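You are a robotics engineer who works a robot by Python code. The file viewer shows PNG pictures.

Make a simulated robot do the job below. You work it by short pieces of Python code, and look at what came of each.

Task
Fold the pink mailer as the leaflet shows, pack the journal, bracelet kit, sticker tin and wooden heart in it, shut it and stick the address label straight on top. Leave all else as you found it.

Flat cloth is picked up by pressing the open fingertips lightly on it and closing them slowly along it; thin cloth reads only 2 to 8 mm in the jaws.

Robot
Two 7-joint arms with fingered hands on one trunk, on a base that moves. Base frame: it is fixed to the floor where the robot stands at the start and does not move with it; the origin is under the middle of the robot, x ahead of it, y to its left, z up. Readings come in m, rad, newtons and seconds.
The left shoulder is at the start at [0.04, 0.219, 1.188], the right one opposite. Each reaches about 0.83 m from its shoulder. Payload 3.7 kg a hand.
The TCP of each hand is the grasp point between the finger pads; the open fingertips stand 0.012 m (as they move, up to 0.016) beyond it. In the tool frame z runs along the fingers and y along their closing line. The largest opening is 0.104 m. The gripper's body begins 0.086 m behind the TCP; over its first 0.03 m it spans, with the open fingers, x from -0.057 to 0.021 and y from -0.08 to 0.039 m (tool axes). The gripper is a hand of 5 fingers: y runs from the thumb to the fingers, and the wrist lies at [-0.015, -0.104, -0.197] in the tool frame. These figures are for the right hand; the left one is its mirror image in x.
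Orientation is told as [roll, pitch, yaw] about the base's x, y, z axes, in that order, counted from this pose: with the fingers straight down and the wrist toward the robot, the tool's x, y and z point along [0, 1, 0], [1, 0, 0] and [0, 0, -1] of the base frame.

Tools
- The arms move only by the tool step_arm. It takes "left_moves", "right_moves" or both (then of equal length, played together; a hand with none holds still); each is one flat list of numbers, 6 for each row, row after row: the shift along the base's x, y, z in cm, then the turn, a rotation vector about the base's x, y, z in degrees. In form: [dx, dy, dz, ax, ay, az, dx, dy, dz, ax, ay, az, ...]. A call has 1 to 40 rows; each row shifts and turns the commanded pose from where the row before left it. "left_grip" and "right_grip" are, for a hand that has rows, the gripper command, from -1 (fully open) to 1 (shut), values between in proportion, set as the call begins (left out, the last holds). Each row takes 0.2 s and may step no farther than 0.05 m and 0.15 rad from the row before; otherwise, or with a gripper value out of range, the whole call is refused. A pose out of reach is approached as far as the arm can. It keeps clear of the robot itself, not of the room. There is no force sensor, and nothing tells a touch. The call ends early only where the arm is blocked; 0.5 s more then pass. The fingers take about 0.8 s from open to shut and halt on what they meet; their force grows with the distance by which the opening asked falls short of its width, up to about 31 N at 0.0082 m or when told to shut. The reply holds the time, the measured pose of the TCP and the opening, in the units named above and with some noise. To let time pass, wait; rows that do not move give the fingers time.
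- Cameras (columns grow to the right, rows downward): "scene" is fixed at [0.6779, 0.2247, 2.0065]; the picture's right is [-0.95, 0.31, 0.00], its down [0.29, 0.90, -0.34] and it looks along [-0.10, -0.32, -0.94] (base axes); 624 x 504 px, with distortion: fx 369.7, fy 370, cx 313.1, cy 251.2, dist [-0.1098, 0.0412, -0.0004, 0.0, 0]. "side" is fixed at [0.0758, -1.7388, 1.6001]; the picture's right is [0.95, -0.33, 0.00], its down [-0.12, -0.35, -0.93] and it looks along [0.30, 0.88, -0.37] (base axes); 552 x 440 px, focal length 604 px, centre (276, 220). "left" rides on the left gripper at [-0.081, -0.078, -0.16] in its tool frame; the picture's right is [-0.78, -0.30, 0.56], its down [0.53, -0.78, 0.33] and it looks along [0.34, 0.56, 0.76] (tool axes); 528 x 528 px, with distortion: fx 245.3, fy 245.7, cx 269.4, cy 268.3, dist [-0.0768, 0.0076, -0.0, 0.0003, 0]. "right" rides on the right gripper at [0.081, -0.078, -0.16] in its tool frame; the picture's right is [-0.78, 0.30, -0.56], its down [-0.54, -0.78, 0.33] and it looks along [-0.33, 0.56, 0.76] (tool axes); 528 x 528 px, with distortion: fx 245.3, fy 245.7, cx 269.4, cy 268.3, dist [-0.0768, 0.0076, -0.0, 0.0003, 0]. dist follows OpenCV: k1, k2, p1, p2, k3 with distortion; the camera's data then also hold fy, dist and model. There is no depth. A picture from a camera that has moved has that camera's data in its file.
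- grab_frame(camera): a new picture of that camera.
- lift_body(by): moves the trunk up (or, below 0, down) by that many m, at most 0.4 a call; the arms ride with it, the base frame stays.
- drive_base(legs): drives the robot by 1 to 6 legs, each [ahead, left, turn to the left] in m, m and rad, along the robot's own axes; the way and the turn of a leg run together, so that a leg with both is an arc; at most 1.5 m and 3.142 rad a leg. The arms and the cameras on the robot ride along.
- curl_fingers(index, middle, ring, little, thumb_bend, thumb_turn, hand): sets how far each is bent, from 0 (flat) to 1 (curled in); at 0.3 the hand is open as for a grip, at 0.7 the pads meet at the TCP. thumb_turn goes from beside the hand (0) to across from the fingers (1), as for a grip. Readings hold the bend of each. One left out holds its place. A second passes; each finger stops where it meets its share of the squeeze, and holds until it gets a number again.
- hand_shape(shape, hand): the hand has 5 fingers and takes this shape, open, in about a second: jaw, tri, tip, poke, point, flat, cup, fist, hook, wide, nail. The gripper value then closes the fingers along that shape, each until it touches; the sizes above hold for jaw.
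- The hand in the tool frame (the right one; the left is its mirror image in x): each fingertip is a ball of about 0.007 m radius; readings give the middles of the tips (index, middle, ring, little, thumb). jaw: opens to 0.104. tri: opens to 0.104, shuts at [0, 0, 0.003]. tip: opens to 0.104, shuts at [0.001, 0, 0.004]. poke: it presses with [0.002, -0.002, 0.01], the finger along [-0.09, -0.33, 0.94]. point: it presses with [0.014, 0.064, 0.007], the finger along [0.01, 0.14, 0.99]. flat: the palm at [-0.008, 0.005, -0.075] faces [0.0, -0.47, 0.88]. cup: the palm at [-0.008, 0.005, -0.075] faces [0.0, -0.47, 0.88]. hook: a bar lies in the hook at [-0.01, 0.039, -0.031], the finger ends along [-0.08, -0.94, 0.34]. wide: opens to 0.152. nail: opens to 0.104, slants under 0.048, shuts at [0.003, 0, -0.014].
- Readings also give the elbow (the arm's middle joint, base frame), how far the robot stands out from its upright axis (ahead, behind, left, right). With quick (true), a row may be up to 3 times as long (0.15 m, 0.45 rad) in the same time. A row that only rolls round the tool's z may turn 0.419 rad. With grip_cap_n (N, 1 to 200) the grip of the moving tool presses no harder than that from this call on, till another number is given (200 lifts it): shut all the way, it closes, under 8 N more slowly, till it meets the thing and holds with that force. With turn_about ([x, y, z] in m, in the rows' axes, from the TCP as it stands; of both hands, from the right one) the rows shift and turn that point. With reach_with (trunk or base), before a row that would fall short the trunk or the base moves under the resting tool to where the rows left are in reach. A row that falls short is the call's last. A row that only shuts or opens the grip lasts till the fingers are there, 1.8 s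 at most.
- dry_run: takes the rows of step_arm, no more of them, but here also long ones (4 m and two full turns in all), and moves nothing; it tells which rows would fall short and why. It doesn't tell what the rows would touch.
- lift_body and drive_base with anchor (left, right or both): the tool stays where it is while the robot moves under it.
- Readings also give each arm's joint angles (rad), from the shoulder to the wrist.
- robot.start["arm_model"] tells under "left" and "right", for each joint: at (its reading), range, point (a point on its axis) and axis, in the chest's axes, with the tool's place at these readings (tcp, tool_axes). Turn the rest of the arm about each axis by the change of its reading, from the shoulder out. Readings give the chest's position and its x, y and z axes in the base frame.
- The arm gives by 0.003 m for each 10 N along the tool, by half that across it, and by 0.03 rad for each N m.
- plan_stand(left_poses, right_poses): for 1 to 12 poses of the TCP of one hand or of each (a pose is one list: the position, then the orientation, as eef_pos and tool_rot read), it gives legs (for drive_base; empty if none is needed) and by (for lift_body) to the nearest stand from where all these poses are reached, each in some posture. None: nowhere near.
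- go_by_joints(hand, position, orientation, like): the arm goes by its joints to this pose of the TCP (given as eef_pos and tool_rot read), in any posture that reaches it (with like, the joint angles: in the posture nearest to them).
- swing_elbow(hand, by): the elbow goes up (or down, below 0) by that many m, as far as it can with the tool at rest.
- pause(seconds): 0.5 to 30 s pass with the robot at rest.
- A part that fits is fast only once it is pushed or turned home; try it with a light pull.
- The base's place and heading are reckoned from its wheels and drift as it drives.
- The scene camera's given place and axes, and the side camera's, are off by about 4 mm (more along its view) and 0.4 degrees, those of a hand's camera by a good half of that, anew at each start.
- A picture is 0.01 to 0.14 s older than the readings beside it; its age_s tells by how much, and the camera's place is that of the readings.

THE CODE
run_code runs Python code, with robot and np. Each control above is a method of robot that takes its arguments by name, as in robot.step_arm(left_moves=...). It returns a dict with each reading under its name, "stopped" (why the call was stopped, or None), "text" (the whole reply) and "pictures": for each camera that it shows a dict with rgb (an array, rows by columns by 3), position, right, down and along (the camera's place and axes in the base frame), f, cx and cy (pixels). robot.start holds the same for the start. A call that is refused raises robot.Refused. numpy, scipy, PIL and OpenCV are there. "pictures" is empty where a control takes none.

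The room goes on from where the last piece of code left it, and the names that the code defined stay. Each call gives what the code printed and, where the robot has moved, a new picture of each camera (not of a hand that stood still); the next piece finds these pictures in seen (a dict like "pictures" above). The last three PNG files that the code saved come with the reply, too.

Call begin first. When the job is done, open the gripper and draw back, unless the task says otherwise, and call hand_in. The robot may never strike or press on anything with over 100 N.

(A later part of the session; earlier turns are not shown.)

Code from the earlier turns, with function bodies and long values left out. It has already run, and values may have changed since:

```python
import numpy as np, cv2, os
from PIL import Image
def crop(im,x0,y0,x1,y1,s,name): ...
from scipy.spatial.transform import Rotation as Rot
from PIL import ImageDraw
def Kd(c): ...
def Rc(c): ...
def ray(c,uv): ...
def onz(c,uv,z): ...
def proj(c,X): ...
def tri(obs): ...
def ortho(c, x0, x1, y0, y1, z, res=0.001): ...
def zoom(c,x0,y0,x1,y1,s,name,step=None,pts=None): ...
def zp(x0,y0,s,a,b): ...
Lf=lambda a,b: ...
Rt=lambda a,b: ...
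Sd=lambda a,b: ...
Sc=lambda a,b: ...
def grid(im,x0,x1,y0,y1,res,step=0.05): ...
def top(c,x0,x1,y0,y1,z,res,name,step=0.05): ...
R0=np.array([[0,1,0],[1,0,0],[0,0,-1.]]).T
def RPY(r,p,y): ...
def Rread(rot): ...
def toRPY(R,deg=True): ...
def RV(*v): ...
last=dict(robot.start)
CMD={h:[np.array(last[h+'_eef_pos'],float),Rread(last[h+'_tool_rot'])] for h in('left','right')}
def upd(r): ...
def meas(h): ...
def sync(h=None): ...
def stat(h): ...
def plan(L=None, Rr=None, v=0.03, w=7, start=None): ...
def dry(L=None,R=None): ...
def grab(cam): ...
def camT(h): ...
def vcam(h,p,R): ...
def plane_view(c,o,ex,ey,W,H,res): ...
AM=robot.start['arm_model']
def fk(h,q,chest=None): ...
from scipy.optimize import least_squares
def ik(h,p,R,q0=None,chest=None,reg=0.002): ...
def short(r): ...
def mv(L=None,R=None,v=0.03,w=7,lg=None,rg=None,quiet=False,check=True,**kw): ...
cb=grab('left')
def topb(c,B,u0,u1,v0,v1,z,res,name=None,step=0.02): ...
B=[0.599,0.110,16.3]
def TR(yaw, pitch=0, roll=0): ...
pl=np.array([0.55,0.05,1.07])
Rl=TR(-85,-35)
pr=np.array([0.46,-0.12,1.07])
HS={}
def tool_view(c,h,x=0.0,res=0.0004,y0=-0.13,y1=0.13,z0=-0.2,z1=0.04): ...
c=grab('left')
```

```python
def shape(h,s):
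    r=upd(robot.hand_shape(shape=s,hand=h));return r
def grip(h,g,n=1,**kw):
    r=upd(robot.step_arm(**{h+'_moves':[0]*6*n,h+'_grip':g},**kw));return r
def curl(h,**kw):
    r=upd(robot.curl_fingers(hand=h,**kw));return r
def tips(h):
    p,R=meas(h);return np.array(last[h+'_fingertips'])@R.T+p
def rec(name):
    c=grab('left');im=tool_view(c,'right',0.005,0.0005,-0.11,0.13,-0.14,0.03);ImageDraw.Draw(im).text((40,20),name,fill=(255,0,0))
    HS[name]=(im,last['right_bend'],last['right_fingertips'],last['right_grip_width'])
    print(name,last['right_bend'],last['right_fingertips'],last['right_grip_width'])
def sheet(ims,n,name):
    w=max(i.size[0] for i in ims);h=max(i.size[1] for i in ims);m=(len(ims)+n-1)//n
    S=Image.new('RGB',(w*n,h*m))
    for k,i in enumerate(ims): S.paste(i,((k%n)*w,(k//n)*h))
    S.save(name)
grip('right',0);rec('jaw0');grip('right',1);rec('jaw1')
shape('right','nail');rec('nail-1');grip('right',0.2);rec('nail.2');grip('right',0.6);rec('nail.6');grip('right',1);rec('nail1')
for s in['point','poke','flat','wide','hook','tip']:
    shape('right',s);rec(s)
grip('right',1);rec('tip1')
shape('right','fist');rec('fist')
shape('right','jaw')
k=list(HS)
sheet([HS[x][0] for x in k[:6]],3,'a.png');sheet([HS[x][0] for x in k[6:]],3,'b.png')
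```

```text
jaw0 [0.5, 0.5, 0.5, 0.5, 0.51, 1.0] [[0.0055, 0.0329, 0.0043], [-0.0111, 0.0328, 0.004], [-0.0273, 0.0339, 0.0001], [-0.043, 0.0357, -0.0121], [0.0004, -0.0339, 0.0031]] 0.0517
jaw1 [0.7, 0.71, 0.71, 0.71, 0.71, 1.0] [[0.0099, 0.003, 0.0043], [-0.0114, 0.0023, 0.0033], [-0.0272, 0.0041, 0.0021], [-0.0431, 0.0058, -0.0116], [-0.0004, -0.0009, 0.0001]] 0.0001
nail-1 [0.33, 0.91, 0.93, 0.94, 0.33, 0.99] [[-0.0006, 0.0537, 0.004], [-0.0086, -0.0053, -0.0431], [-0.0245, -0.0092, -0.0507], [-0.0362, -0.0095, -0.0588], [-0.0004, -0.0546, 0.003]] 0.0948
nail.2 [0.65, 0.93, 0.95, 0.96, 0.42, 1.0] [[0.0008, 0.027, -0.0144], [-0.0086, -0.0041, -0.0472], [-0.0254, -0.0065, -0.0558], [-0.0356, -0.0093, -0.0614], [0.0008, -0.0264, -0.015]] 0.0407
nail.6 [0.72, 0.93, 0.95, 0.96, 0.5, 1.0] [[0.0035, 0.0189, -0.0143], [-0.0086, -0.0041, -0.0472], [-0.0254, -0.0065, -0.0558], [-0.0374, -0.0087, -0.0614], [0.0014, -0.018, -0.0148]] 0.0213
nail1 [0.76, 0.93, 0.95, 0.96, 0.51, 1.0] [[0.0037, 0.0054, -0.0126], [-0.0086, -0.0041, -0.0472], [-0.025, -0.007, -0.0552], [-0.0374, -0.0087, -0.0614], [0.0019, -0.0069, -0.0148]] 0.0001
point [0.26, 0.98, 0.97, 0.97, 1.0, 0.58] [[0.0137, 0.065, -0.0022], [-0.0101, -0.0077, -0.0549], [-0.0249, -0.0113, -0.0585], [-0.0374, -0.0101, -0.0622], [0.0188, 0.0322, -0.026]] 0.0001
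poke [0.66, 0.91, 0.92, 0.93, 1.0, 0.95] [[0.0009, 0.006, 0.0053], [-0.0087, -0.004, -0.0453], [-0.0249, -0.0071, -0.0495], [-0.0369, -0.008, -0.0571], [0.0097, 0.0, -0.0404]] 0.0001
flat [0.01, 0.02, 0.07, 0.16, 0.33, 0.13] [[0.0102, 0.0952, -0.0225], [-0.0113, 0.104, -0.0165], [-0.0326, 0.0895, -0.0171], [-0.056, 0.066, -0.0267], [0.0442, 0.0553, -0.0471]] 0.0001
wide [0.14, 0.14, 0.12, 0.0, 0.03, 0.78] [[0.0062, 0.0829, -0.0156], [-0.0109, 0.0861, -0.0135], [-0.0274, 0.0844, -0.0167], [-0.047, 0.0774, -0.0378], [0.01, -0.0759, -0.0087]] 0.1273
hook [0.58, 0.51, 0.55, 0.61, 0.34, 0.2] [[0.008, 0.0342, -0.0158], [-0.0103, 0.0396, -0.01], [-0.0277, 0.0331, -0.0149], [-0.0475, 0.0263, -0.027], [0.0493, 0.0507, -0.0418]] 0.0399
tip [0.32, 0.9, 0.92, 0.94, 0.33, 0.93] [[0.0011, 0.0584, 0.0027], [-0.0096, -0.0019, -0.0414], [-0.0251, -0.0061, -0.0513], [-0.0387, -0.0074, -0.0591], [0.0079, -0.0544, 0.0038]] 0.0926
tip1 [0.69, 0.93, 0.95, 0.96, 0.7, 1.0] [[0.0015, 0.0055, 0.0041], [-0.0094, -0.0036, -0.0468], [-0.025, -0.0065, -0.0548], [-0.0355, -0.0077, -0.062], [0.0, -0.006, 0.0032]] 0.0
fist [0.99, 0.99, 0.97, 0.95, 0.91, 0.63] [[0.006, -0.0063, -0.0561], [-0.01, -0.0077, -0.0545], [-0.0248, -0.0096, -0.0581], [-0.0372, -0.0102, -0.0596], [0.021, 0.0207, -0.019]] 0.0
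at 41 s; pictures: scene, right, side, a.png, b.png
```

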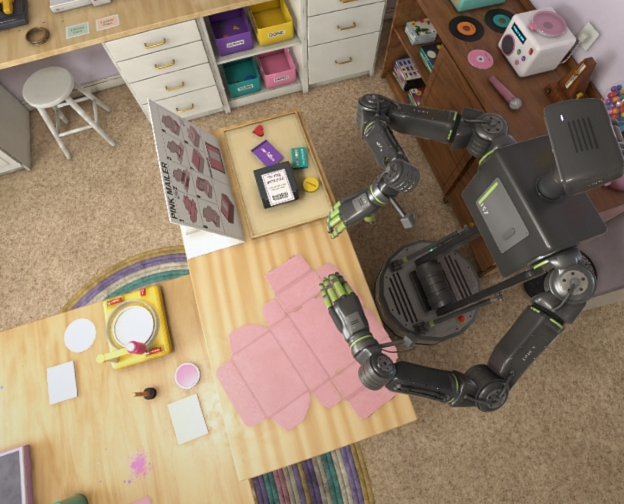

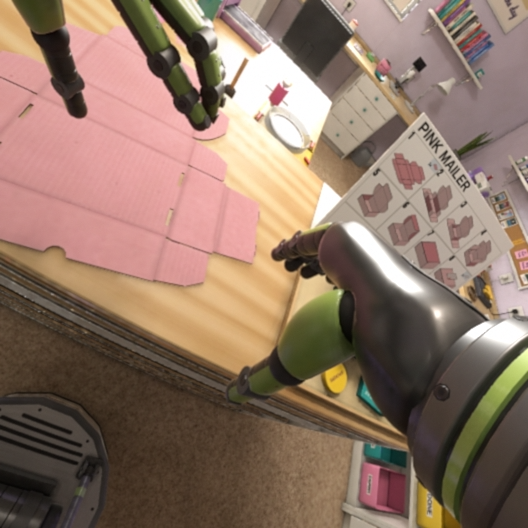

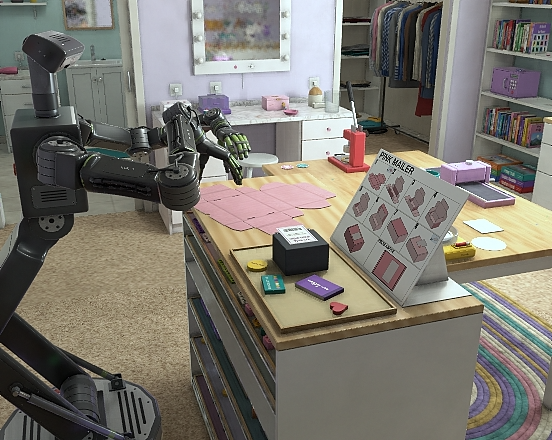

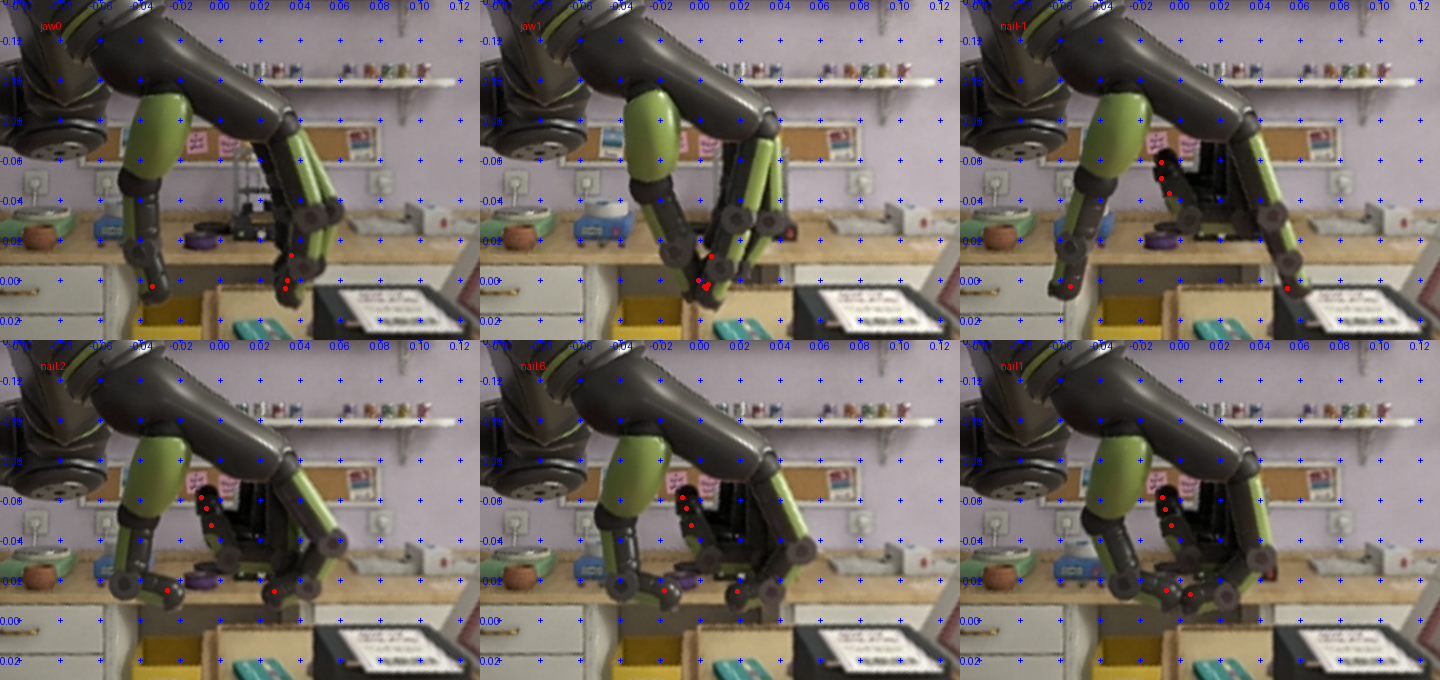

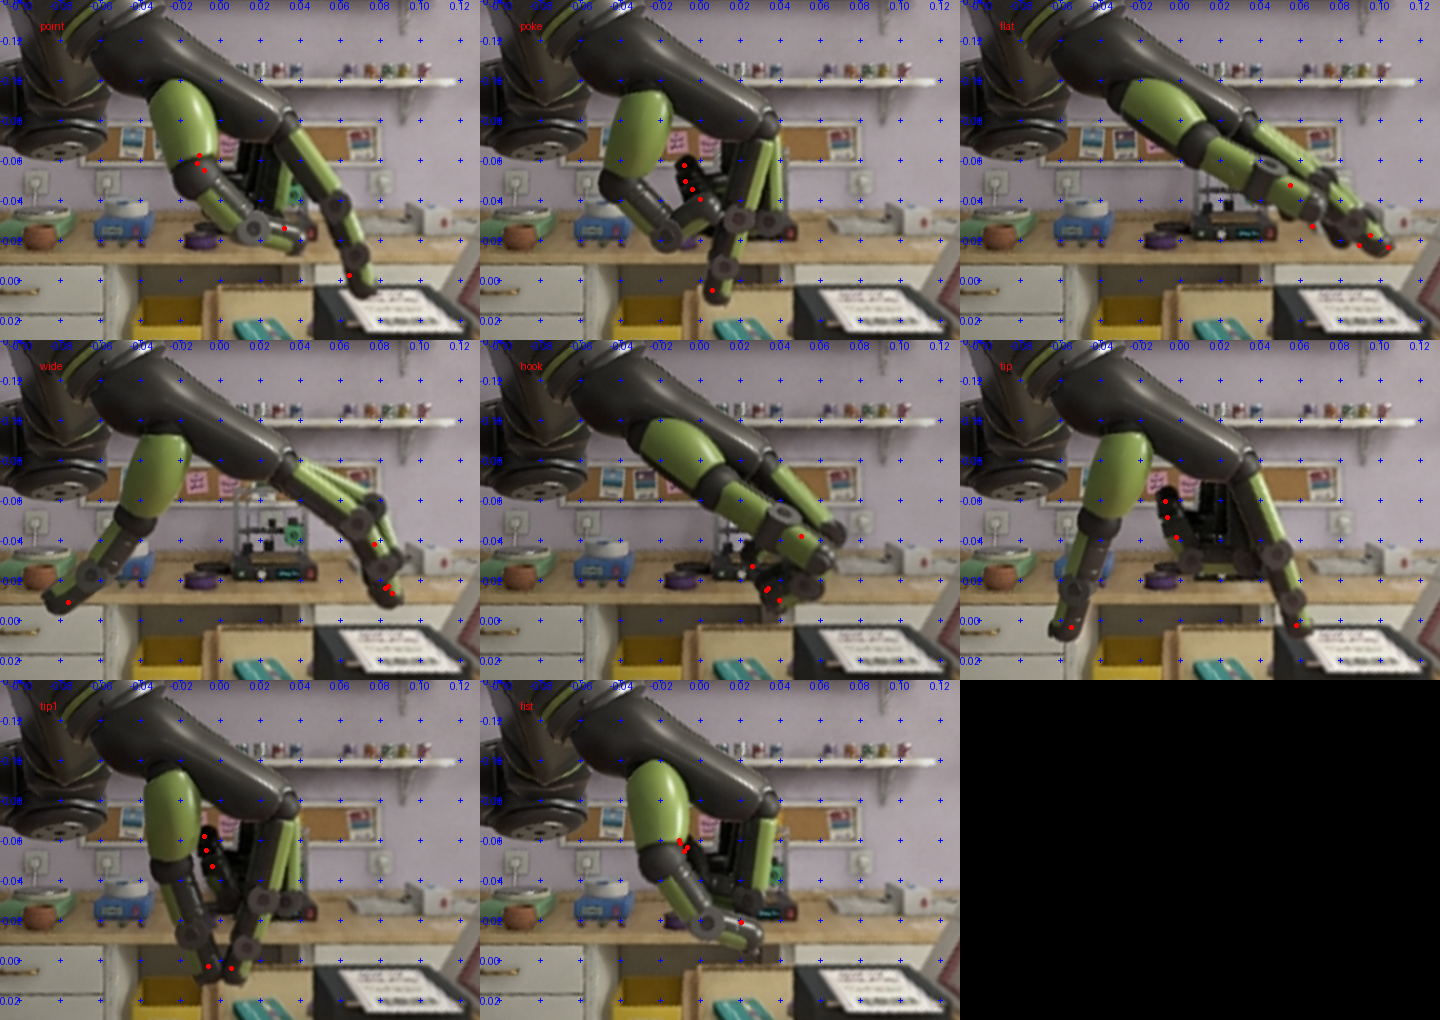

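```python
VIEWS=[]
def snap(h,keep=None):
    c=dict(grab(h));c['cam']=h
    if keep is not None: keep.append(c)
    return c
mv(R=([0.45,-0.30,1.12],TR(20)),quiet=True)
for p,R in [([0.58,0.14,1.02],TR(-90,0)),([0.60,0.20,1.00],TR(-45,10)),([0.62,0.24,1.02],TR(0,10)),([0.56,0.12,1.0],TR(0,0)),([0.60,0.28,1.06],TR(-30,-15)),([0.55,0.10,1.04],TR(-60,15))]:
    try:
        mv(L=(p,R));snap('left',VIEWS)
    except RuntimeError as e: print(e)
mv(L=([0.50,0.42,1.12],TR(-30)),quiet=True)
for p,R in [([0.58,-0.05,1.04],TR(20,5)),([0.58,0.02,1.00],TR(45,10)),([0.55,0.08,1.02],TR(85,0)),([0.56,0.0,1.0],TR(0,0)),([0.60,-0.05,1.06],TR(35,-15)),([0.52,0.05,1.04],TR(60,15))]:
    try:
        mv(R=(p,R));snap('right',VIEWS)
    except RuntimeError as e: print(e)
mv(R=([0.45,-0.25,1.12],TR(30)),quiet=True)
for k in('scene','side'):
    c=dict(grab(k));c['cam']=k;VIEWS.append(c)
sheet([topb(c,B,-0.16,0.36,-0.28,0.28,0.9015,0.0016,step=0.1) for c in VIEWS],4,'a.png')
```

```text
left pos [0.5788 0.1394 1.0218] rpy [ -0.3  -0.1 -90.1] err mm [-1.2 -0.6  1.8] deg [-0.1  0.3 -0.1] w 0.1036 elb [0.3281, 0.3509, 1.1493]
left pos [0.5996 0.2002 1.0021] rpy [ -0.1   9.9 -44.9] err mm [-0.4  0.2  2.1] deg [-0.1 -0.   0.1] w 0.1036 elb [0.3029, 0.3913, 1.1586]
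left pos [0.6203 0.24   1.0208] rpy [ 0.  10.1  0. ] err mm [0.3 0.  0.8] deg [0.  0.1 0. ] w 0.1036 elb [0.3002, 0.402, 1.1747]
left pos [0.5588 0.119  1.0019] rpy [ 0.  -0.2  0.1] err mm [-1.2 -1.   1.9] deg [ 0.  -0.2  0.1] w 0.1036 elb [0.3095, 0.3894, 1.1606]
left pos [0.6001 0.2805 1.0623] rpy [ -0.2 -15.4 -30.1] err mm [0.1 0.5 2.3] deg [-0.4 -0.2 -0.1] w 0.1036 elb [0.2076, 0.4892, 1.1647]
left pos [0.5501 0.0993 1.0407] rpy [ -0.2  14.7 -60.1] err mm [ 0.1 -0.7  0.7] deg [-0.3  0.  -0.1] w 0.1036 elb [0.3306, 0.3484, 1.1965]
right pos [ 0.577  -0.048   1.0421] rpy [-0.3  4.7 20.1] err mm [-3.   2.   2.1] deg [-0.2 -0.4  0.1] w 0.0959 elb [0.3386, -0.3201, 1.1477]
right pos [0.5769 0.0219 1.001 ] rpy [-0.2  9.8 45.2] err mm [-3.1  1.9  1. ] deg [ 0.  -0.3  0.2] w 0.0959 elb [0.3517, -0.2607, 1.1428]
right pos [0.5465 0.0822 1.0217] rpy [-0.1 -0.2 85.3] err mm [-3.5  2.2  1.7] deg [ 0.2 -0.1  0.3] w 0.0959 elb [0.3509, -0.2283, 1.131]
right pos [ 0.5591 -0.0004  1.002 ] rpy [-0.1 -0.1 -0.1] err mm [-0.9 -0.4  2. ] deg [-0.1 -0.1 -0.1] w 0.0959 elb [0.34, -0.2765, 1.1155]
right pos [ 0.5994 -0.05    1.0616] rpy [ -0.5 -15.   35.3] err mm [-0.6  0.   1.6] deg [-0.4 -0.3  0.2] w 0.0959 elb [0.3156, -0.3707, 1.1263]
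right pos [0.5186 0.0498 1.0423] rpy [-0.3 15.2 60.4] err mm [-1.4 -0.2  2.3] deg [-0.3 -0.1  0.5] w 0.0959 elb [0.356, -0.2417, 1.1786]
at 90 s; pictures: scene, right, left, side, a.png
```

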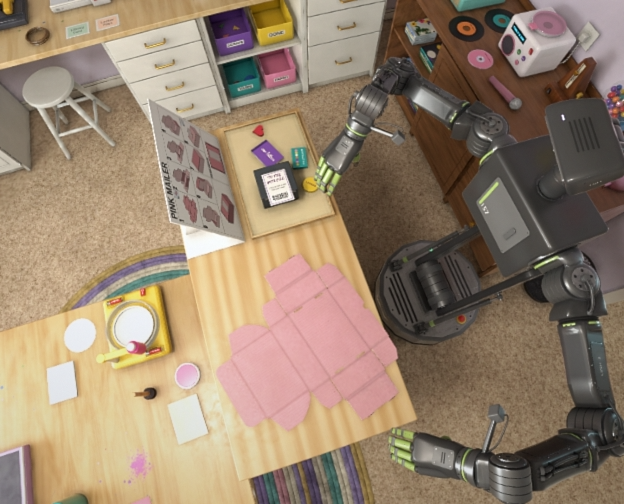

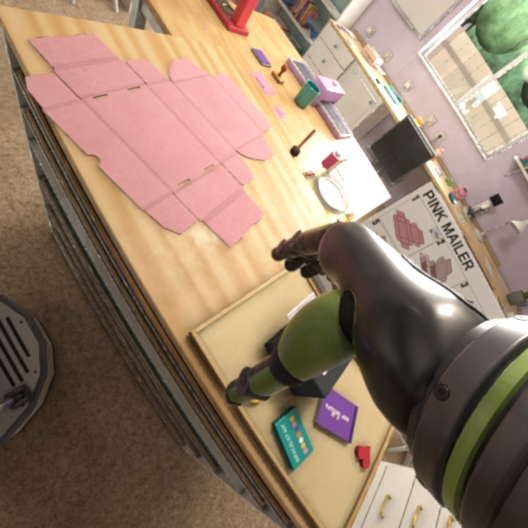

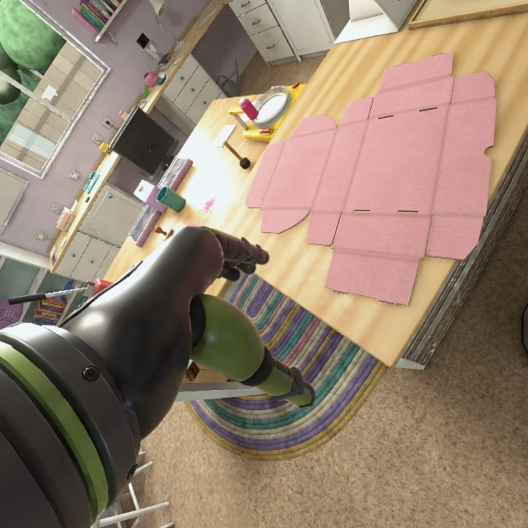

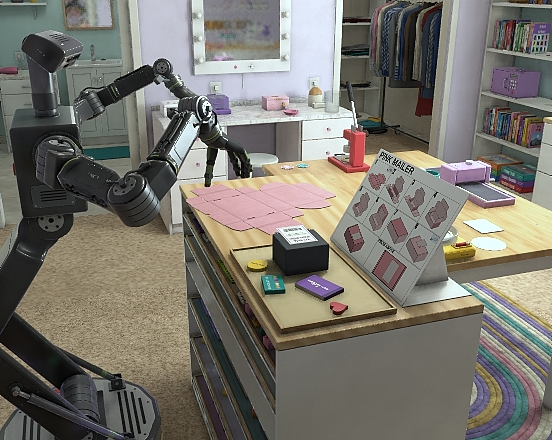

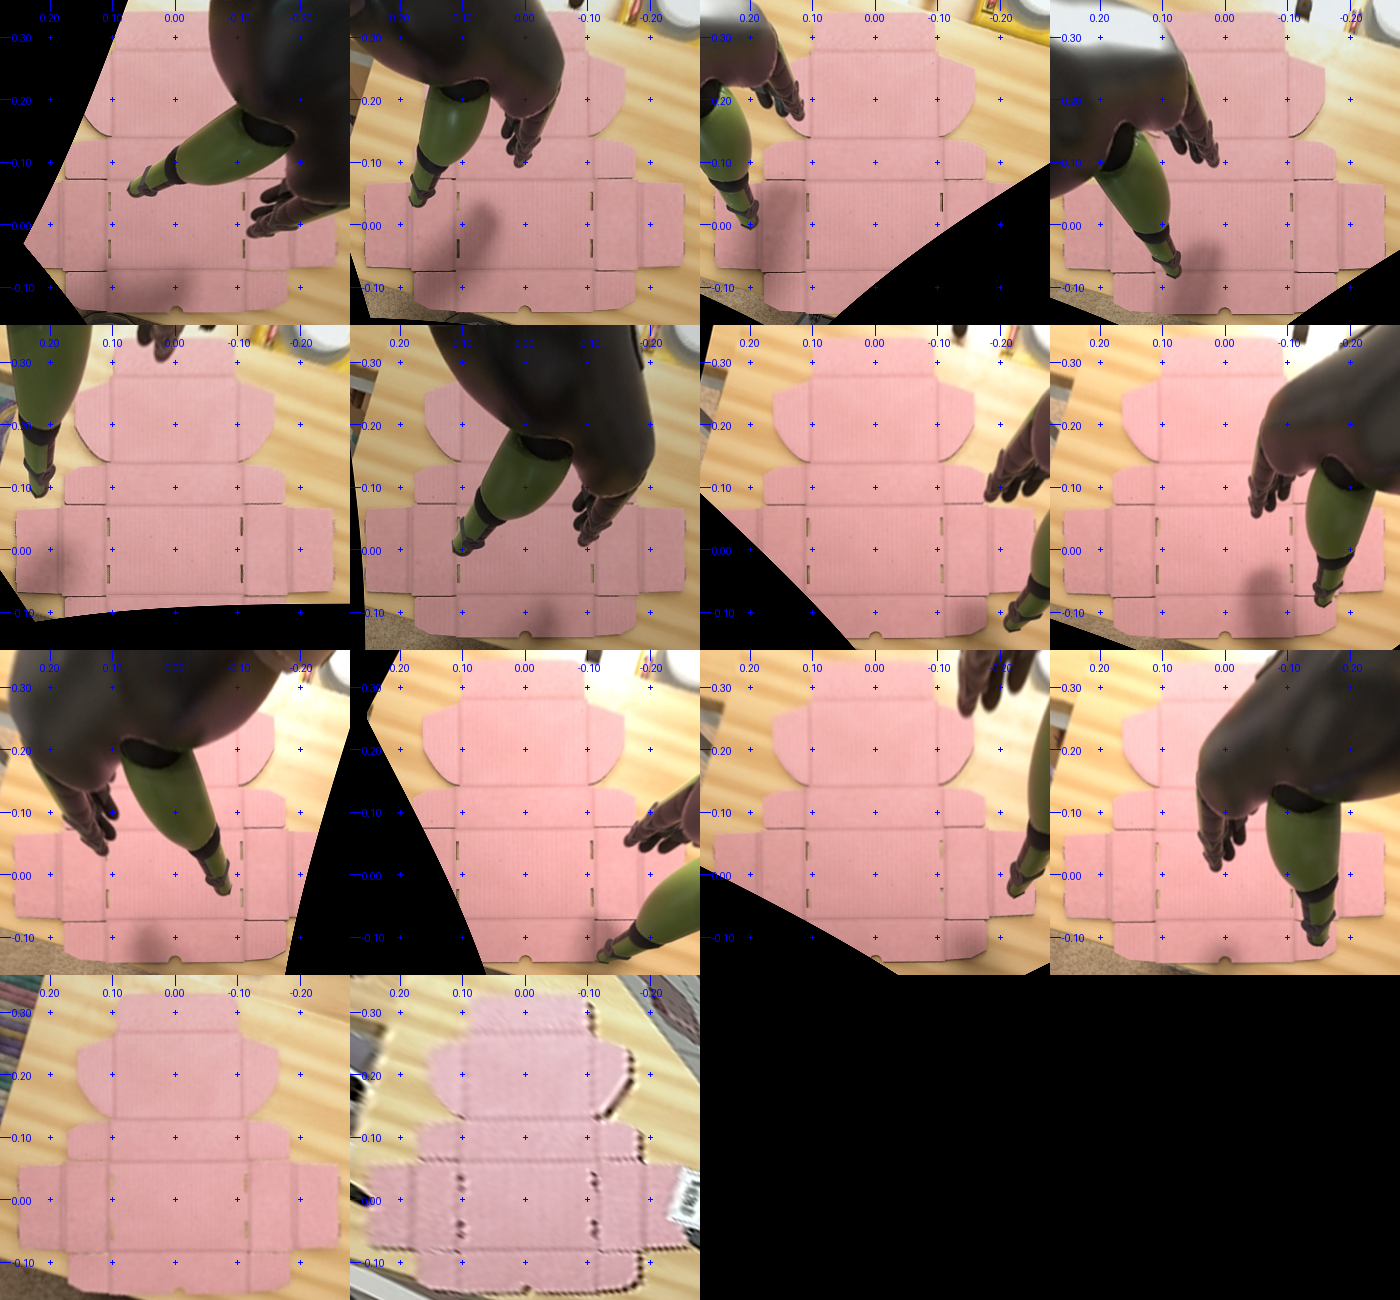

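```python
from scipy.ndimage import map_coordinates
W2,L2,HH=0.0715,0.113,0.069
def mir(P): return [(u,-v) for u,v in P]
def miru(P): return [(-u,v) for u,v in P]
ear=[(0.075,0.110),(0.075,0.173),(0.079,0.177),(0.122,0.177),(0.1345,0.154),(0.1375,0.110)]
wing=[(0.143,0.102),(0.146,0.116),(0.154,0.129),(0.168,0.142),(0.184,0.152),(0.201,0.160),(0.250,0.160),(0.272,0.102)]
outer=[(-0.072,0.113),(-0.072,0.182),(0.072,0.182),(0.072,0.113)]
spine=[(-0.068,0.182),(-0.068,0.188),(0.068,0.188),(0.068,0.182)]
inner=[(-0.068,0.188),(-0.066,0.254),(-0.05,0.254),(-0.048,0.257),(-0.028,0.257),(-0.026,0.254),(0.026,0.254),(0.028,0.257),(0.048,0.257),(0.05,0.254),(0.066,0.254),(0.068,0.188)]
# name:(parent,hinge point,axis,polygon)
PAN={'base':(None,None,None,[(-W2,-L2),(-W2,L2),(W2,L2),(W2,-L2)]),
'F':('base',(-W2,0),(0,1),[(-W2,-.11),(-.1405,-.11),(-.1405,-.011),(-.133,-.007),(-.130,0),(-.133,.007),(-.1405,.011),(-.1405,.11),(-W2,.11)]),
'K':('base',(W2,0),(0,-1),[(W2,-.11),(.140,-.11),(.140,.11),(W2,.11)]),
'lid':('K',(.140,0),(0,-1),[(.140,-.102),(.279,-.102),(.279,.102),(.140,.102)]),
'tuck':('lid',(.279,0),(0,-1),[(.279,-.097),(.320,-.097),(.333,-.091),(.338,-.078),(.338,.078),(.333,.091),(.320,.097),(.279,.097)])}
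for s,n,f in((1,'L',lambda P:P),(-1,'R',mir)):
    PAN['eF'+n]=('F',(0,s*.110),(s,0),f(miru(ear)));PAN['eK'+n]=('K',(0,s*.110),(s,0),f(ear))
    PAN['w'+n]=('lid',(0,s*.102),(s,0),f(wing))
    PAN['o'+n]=('base',(0,s*L2),(s,0),f(outer));PAN['s'+n]=('o'+n,(0,s*.182),(s,0),f(spine));PAN['i'+n]=('s'+n,(0,s*.188),(s,0),f(inner))
ZT=0.9015
def panT(B,A,z=None):
    T={};T0=np.eye(4);T0[:3,:3]=RV(0,0,B[2]);T0[:3,3]=[B[0],B[1],ZT if z is None else z]
    for n,(par,hp,ax,poly) in PAN.items():
        if par is None:T[n]=T0;continue
        R=RV(*(np.array([ax[0],ax[1],0])*A.get(n,0)));p=np.array([hp[0],hp[1],0]);M=np.eye(4);M[:3,:3]=R;M[:3,3]=p-R@p
        T[n]=T[par]@M
    return T
def ppt(T,n,u,v,w=0): return (T[n]@np.array([u,v,w,1]))[:3]
def polys(B,A):
    T=panT(B,A);return {n:np.array([ppt(T,n,u,v) for u,v in PAN[n][3]]) for n in PAN}
# free outline segments of flat blank
def outline():
    segs=[((-.1405,.015),(-.1405,.105),(-1,0)),((-.136,.115),(-.1345,.15),(-1,0)),((-.12,.177),(-.085,.177),(0,1)),((-.0677,.195),(-.066,.25),(-1,0)),((-.022,.254),(.022,.254),(0,1)),((.0677,.195),(.066,.25),(1,0)),((.12,.177),(.085,.177),(0,1)),((.205,.16),(.245,.16),(0,1)),((.285,.097),(.315,.097),(0,1)),((.338,0.005),(.338,.07),(1,0))]
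    P=[];N=[];I=[]
    for k,(a,b,n) in enumerate(segs):
        for s in(1,-1):
            for t in np.linspace(0,1,6):
                p=np.array(a)*(1-t)+np.array(b)*t;P.append([p[0],s*p[1]]);N.append([n[0],s*n[1]]);I.append(k)
    return np.array(P),np.array(N,float),np.array(I)
OP,ON,OI=outline()
def b2w(B,P,z):
    a=np.radians(B[2]);P=np.atleast_2d(P);return np.stack([B[0]+P[:,0]*np.cos(a)-P[:,1]*np.sin(a),B[1]+P[:,0]*np.sin(a)+P[:,1]*np.cos(a),np.full(len(P),z)],1)
def pinkidx(c):
    im=np.asarray(c['rgb']).astype(float);return (im[...,2]-im[...,1])/(im.sum(2)/3+10),im.sum(2)/3,(im[...,0]-im[...,1])/(im.sum(2)/3+10)
def find_edges(c,B,rng=0.012):
    I,G,RG=pinkidx(c);out=[];ts=np.linspace(-rng,rng,49)
    for k,(p,n) in enumerate(zip(OP,ON)):
        uv=proj(c,b2w(B,p+ts[:,None]*n,ZT))
        if uv.min()<3 or uv[:,0].max()>I.shape[1]-4 or uv[:,1].max()>I.shape[0]-4: continue
        f=map_coordinates(I,[uv[:,1],uv[:,0]],order=1);g=map_coordinates(G,[uv[:,1],uv[:,0]],order=1)
        a,b=f[:6].mean(),f[-6:].mean()
        if g[:6].min()<90 or g[-6:].min()<90 or a-b<0.12: continue
        j=np.where(f<(a+b)/2)[0][0]
        if j<3 or j>45: continue
        w=(f[j-1]-(a+b)/2)/(f[j-1]-f[j]);out.append((k,uv[j-1]*(1-w)+uv[j]*w))
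    return out
COR={k:np.zeros(6) for k in('left','right','scene','side')}
def fix(c,cor=None,cam=None):
    cam=cam or c['cam'];d=(COR[cam] if cor is None else cor);M=Rc(c);o=dict(c);o['cam']=cam
    o['position']=np.array(c['position'])+M.T@d[:3];M2=Rot.from_rotvec(d[3:]).as_matrix()@M
    o['right'],o['down'],o['along']=M2;return o
def onz_many(c,uv,z):
    K,d=Kd(c);p=cv2.undistortPointsIter(np.array(uv,float)[:,None],K,d,None,None,(3,30,1e-9))[:,0]
    v=np.c_[p,np.ones(len(p))]@Rc(c);o=np.array(c['position']);return o+v*((z-o[2])/v[:,2])[:,None]
E=[find_edges(c,B,0.02 if c['cam'] in('scene','side') else 0.01) for c in VIEWS];print([len(e) for e in E])
cams=['left','right','scene','side']
def res(x,show=False):
    Bx=x[:3];z=x[3];off=x[4:14];out=[]
    for c,e in zip(VIEWS,E):
        i=cams.index(c['cam']);cc=fix(c,x[14+6*i:20+6*i]);ks=[k for k,_ in e];X=onz_many(cc,[u for _,u in e],z)
        P=b2w(Bx,OP[ks]+ON[ks]*off[OI[ks]][:,None],z);N=b2w([0,0,Bx[2]],ON[ks],0)
        r=((X-P)*N).sum(1)*1000*(1 if i<2 else .4);out.append(r)
        if show: print(c['cam'],r.mean().round(2),r.std().round(2))
    pr=[x[14+6*i:20+6*i]/np.array([.002]*3+[.004]*3)/(1 if i<2 else 2) for i in range(4)]
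    return np.concatenate(out+pr+[off/0.001])
x0=np.r_[B,ZT,np.zeros(34)]
s=least_squares(res,x0,loss='soft_l1',x_scale=np.r_[.001,.001,.2,.001,[.001]*34]);res(s.x,True)
print(s.x[:4],s.x[4:14]*1000);print(s.x[14:].reshape(4,6))
```

```text
[36, 81, 60, 70, 72, 67, 74, 91, 60, 39, 83, 94, 106, 103]
left 0.3 0.55
left -0.44 0.55
left 0.43 0.4
left 0.7 0.82
left -0.32 0.39
left -0.31 0.58
right -0.22 0.74
right 0.21 0.53
right -0.27 0.66
right 0.15 1.09
right -0.17 0.92
right 0.18 0.37
scene -0.09 0.73
side 0.06 0.77
[ 0.5989  0.11   16.4225  0.9034] [-0.7188  0.9395  0.1357  0.8315 -0.1229  0.1356 -0.1754  0.2365  0.0678  0.7618]
[[-0.0009 -0.0009 -0.0006 -0.001  -0.003   0.0012]
 [-0.0001  0.0005 -0.0005  0.0029 -0.0025 -0.0049]
 [-0.0007  0.0006  0.0013  0.0077  0.0027 -0.0037]
 [ 0.0037 -0.0053  0.0043  0.0006 -0.0002  0.0027]]
at 90 s; pictures: none, as the robot has not moved
```

```python
for i,k in enumerate(cams): COR[k]=s.x[14+6*i:20+6*i].copy()
B=list(s.x[:3]);ZT=0.9025
def snap(h,keep=None):
    c=dict(grab(h));c['cam']=h
    if keep is not None: keep.append(c)
    return fix(c)
def sn(k): return fix(dict(seen[k]),cam=k)
cL=sn('left');cS=sn('scene')
a=top(cL,0.40,0.70,0.15,0.45,0.9005,0.0005,'a.png',0.02);b=top(cS,0.40,0.70,0.15,0.45,0.9005,0.0005,'a.png',0.02);sheet([a,b],2,'a.png')
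r=upd(robot.drive_base(legs=[[0,0.25,0]]));print(r['text']);sync()
```

```text
t: 94.1
left_eef_pos: [0.4984, 0.676, 1.1221]
left_tool_rot: [-0.004, -0.001, -0.526]
left_grip_width: 0.1036
left_shape: jaw
left_bend: [0.3, 0.3, 0.3, 0.3, 0.3, 0.97]
left_fingertips: [[-0.0056, 0.0576, 0.0033], [0.011, 0.06, 0.0039], [0.0288, 0.0604, 0.0005], [0.0429, 0.0565, -0.0191], [-0.0002, -0.0589, 0.0017]]
left_joint angles: [1.536, 1.272, -1.096, 1.478, 1.719, -1.395, -0.305]
left_elbow: [0.1464, 0.7697, 1.1961]
right_eef_pos: [0.4471, 0.0043, 1.1233]
right_tool_rot: [-0.004, -0.001, 0.532]
right_grip_width: 0.0959
right_shape: jaw
right_bend: [0.31, 0.3, 0.3, 0.3, 0.34, 0.97]
right_fingertips: [[0.0066, 0.0584, 0.0031], [-0.0109, 0.059, 0.0039], [-0.0276, 0.06, -0.0003], [-0.0438, 0.0571, -0.0193], [0.0001, -0.0586, 0.0015]]
right_joint angles: [1.363, 1.133, -0.853, 2.014, 1.51, -1.471, 0.311]
right_elbow: [0.1889, -0.2485, 1.1749]
trunk travel left (down, up): [-0.429, 0.043]
robot x, y, heading: [-0.0042, 0.255, -0.004]
stands out: [0.581, 0.323, 0.58, 0.575]
chest position: [0.0011, 0.2542, 1.19]
chest axes: [[1.0, 0.0008, -0.0017], [-0.0008, 1.0, -0.0009], [0.0017, 0.0009, 1.0]]
at 94 s; pictures: scene, right, left, side, a.png
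```

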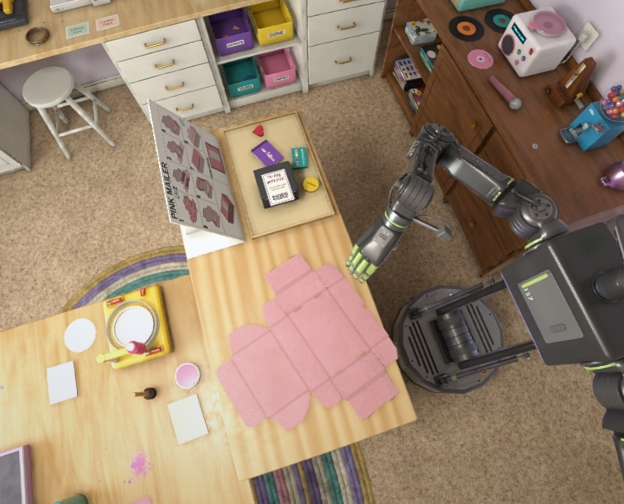

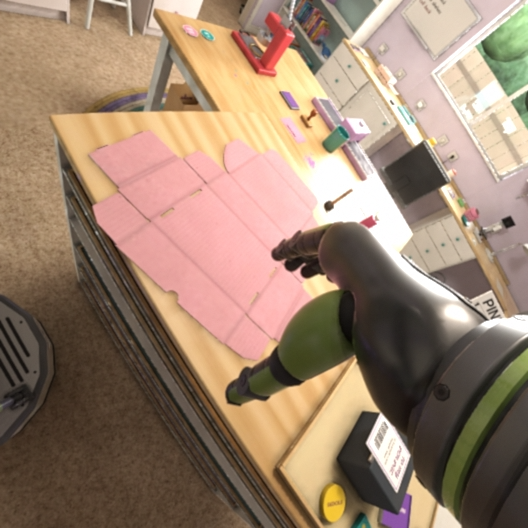

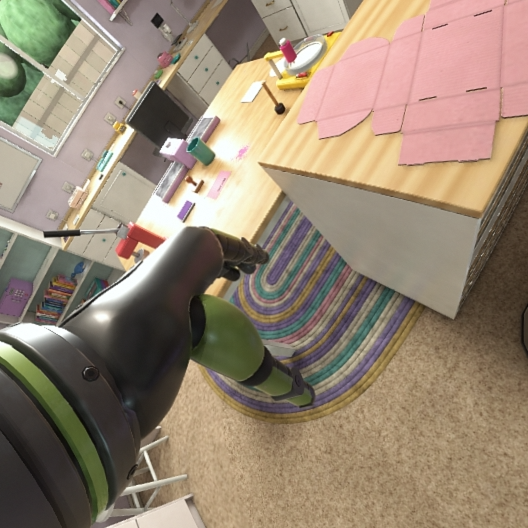

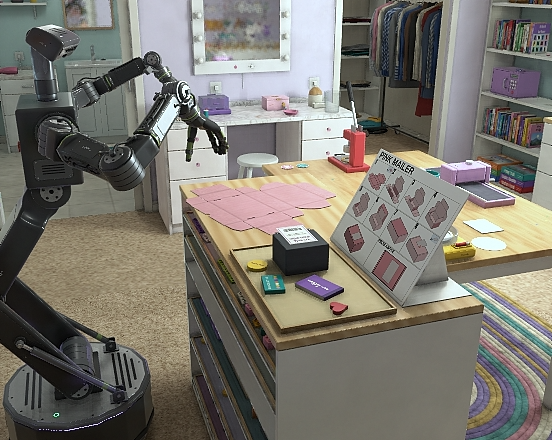

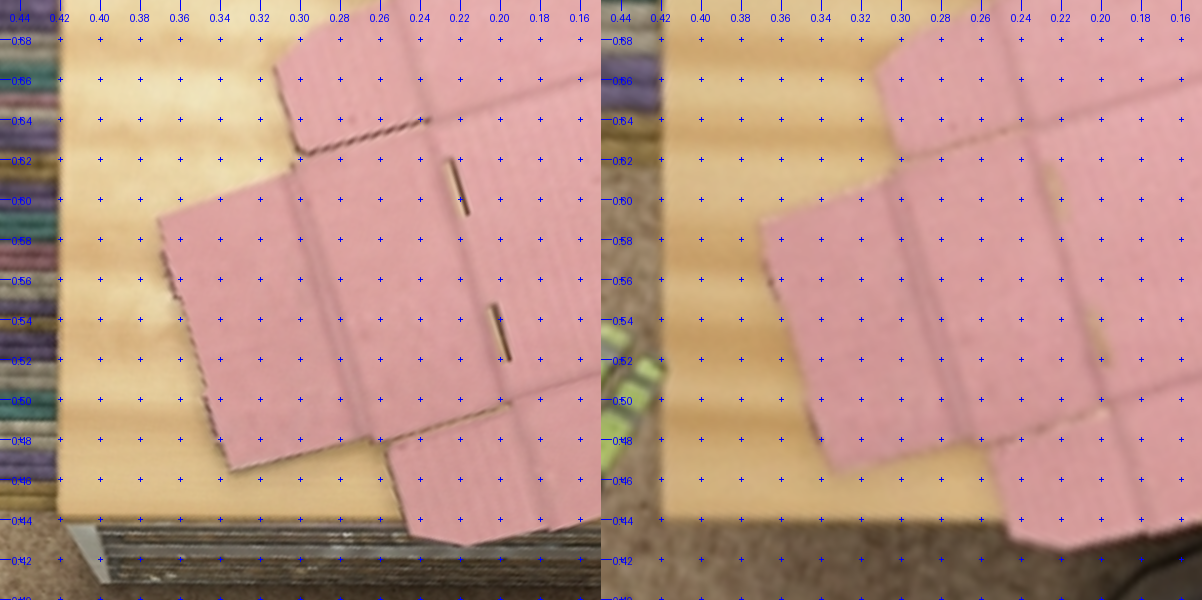

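```python
def fitB(cs,B0,rng=0.012,segs=None):
    Bx=np.array(B0,float)
    for it in range(2):
        D=[]
        for c in cs:
            e=[x for x in find_edges(c,Bx,rng) if segs is None or OI[x[0]] in segs]
            if e: D.append(([k for k,_ in e],onz_many(c,[u for _,u in e],ZT+0.0008)))
        f=lambda x:np.concatenate([((X-b2w(x,OP[ks],ZT))*b2w([0,0,x[2]],ON[ks],0)).sum(1)*1000 for ks,X in D])
        s=least_squares(f,Bx,loss='soft_l1',x_scale=[.001,.001,.2]);Bx=s.x
    print('B',Bx,'n',len(s.fun),'rms',s.fun.std().round(2));return list(Bx)
for k in('left','right','scene'): fitB([sn(k)],B)
grip('right',-1)
Rp=TR(46.4)
pc=b2w(B,[[0.0,0.01]],0.95)[0]
mv(R=(pc,Rp))
print(tips('right'))
for z in [0.925,0.919,0.917,0.915,0.9135,0.912,0.911]:
    mv(R=([pc[0],pc[1],z],Rp),quiet=True)
    p,_=meas('right');print(z,p,tips('right')[:,2],np.array(last['right_fingertips'])[[0,1,4]].ravel())
```

```text
B [ 0.5982  0.1135 16.8238] n 70 rms 0.61
B [ 0.5979  0.1108 16.5437] n 71 rms 0.66
B [ 0.5988  0.1099 16.4615] n 108 rms 0.69
right pos [0.596  0.1199 0.9498] rpy [ 0.2  0.4 46.5] err mm [-0.1  0.3 -0.2] deg [-0.1  0.4  0.1] w 0.0959 elb [0.2972, -0.127, 1.0952]
[[0.6314 0.1668 0.9463]
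 [0.6445 0.1552 0.9454]
 [0.6573 0.1444 0.9496]
 [0.6672 0.1312 0.9685]
 [0.5556 0.0774 0.9487]]
0.925 [0.5965 0.1203 0.9233] [0.9199 0.919  0.9232 0.9421 0.9222] [ 0.0066  0.0584  0.0031 -0.0109  0.059   0.0039  0.0001 -0.0586  0.0015]
0.919 [0.5959 0.1205 0.9178] [0.9144 0.9135 0.9177 0.9366 0.9167] [ 0.0066  0.0584  0.0031 -0.0109  0.059   0.0039  0.0001 -0.0586  0.0015]
0.917 [0.5961 0.1203 0.9159] [0.9126 0.9117 0.9159 0.9348 0.9146] [ 0.0066  0.0584  0.0031 -0.0109  0.059   0.0039  0.0001 -0.0586  0.0015]
0.915 [0.5952 0.1215 0.9149] [0.9117 0.9109 0.9151 0.934  0.9135] [ 0.0066  0.0584  0.0031 -0.0109  0.059   0.0039  0.0001 -0.0586  0.0015]
0.9135 [0.5966 0.1202 0.9141] [0.9114 0.9106 0.9148 0.9338 0.9122] [ 0.0066  0.0584  0.0031 -0.0109  0.059   0.0039  0.0001 -0.0586  0.0015]
0.912 [0.5959 0.12   0.9142] [0.9117 0.9109 0.9152 0.9341 0.911 ] [ 0.0066  0.0584  0.0031 -0.0109  0.059   0.0039 -0.0006 -0.0597  0.0025]
0.911 [0.5962 0.1209 0.9139] [0.9117 0.9118 0.9152 0.9342 0.9104] [ 0.0066  0.0584  0.0031 -0.0111  0.0584  0.0031 -0.0006 -0.0597  0.0025]
at 108 s; pictures: scene, right, side
```

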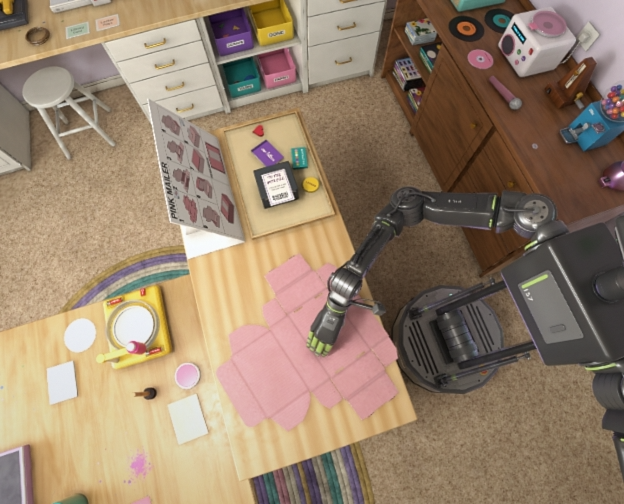

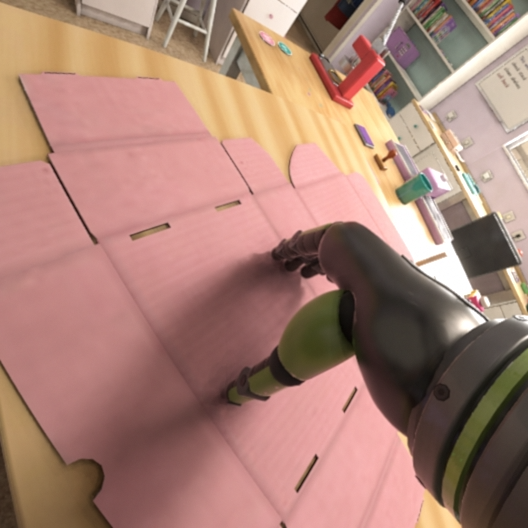

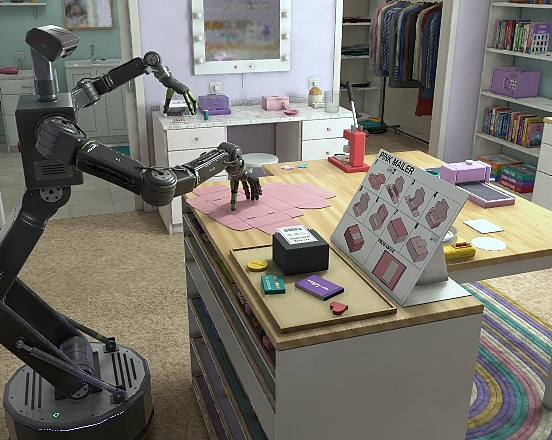

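```python
def drag_pose(h,B0,B1,frac=1):
    p,R=CMD[h];da=(B1[2]-B0[2])*frac;c1=np.array(B0[:2])+(np.array(B1[:2])-B0[:2])*frac
    Rz=RV(0,0,da);q=Rz@(p-np.array([B0[0],B0[1],0]))+np.array([c1[0],c1[1],0]);return q,Rz@R
B=[0.598,0.111,16.55]
B1=[0.503,0.345,0]
mv(R=drag_pose('right',B,B1,0.5),v=0.012)
Bm=list((np.array(B)+B1)/2)
Bm=fitB([snap('scene')],Bm,0.02);Bm=fitB([snap('right')],Bm)
```

```text
right pos [0.5514 0.2374 0.913 ] rpy [-0.3 -1.3 37.9] err mm [1.6 0.6 2. ] deg [ 0.5 -1.2 -0.2] w 0.096 elb [0.309, -0.0829, 1.0652]
B [0.5803 0.1813 6.9959] n 9 rms 3.96
Traceback (most recent call last):
  File "code16", line 9, in <module>
    Bm=fitB([snap('scene')],Bm,0.02);Bm=fitB([snap('right')],Bm)
                                        ~~~~^^^^^^^^^^^^^^^^^^^^
  File "code15", line 10, in fitB
    s=least_squares(f,Bx,loss='soft_l1',x_scale=[.001,.001,.2]);Bx=s.x
  File "code15", line 9, in <lambda>
    f=lambda x:np.concatenate([((X-b2w(x,OP[ks],ZT))*b2w([0,0,x[2]],ON[ks],0)).sum(1)*1000 for ks,X in D])
               ~~~~~~~~~~~~~~^^^^^^^^^^^^^^^^^^^^^^^^^^^^^^^^^^^^^^^^^^^^^^^^^^^^^^^^^^^^^^^^^^^^^^^^^^^^^
ValueError: need at least one array to concatenate
at 115 s; pictures: scene, right, side
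```

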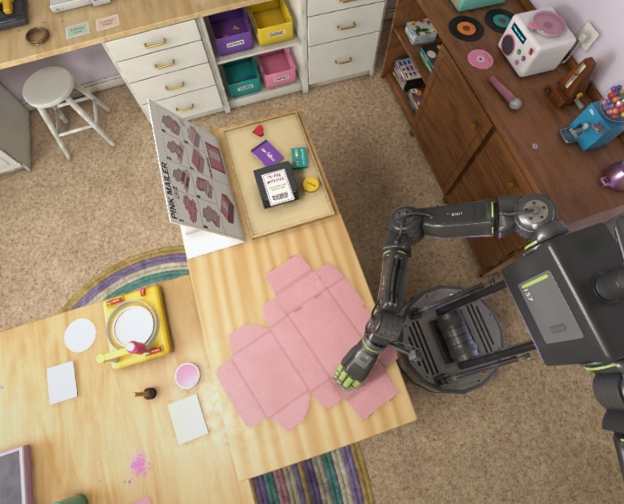

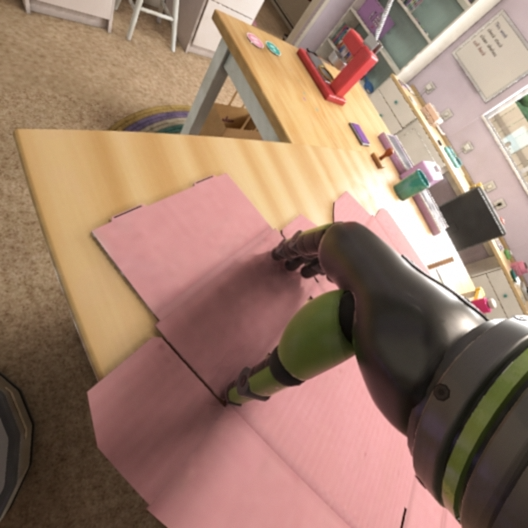

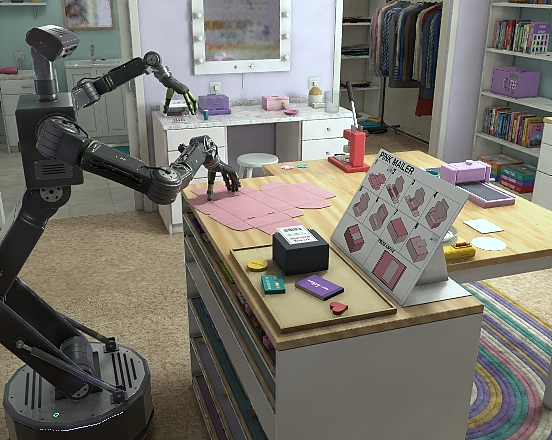

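```python
print(tips('right'),last['right_fingertips'])
p,R=CMD['right'];mv(R=(p+[0,0,0.05],R))
Bs=fitB([snap('scene')],B,0.02);c=snap('right');Bm=fitB([c],B)
zoom(c,0,100,400,528,3,'a.png')
```

```text
[[0.5935 0.2785 0.9111]
 [0.6045 0.265  0.9106]
 [0.6157 0.2525 0.9148]
 [0.6229 0.2378 0.9338]
 [0.5047 0.2003 0.9092]] [[0.0066, 0.0584, 0.0031], [-0.0108, 0.0588, 0.0038], [-0.0276, 0.06, -0.0003], [-0.0438, 0.0571, -0.0193], [-0.0006, -0.0597, 0.0025]]
right pos [0.5493 0.2381 0.9604] rpy [-0.1 -0.3 38.2] err mm [-0.5  1.3 -0.6] deg [ 0.1 -0.3  0.1] w 0.0961 elb [0.3171, -0.0759, 1.089]
B [ 0.5988  0.11   16.4505] n 107 rms 0.74
B [ 0.5985  0.1111 16.6167] n 33 rms 0.53
at 119 s; pictures: scene, right, side, a.png
```

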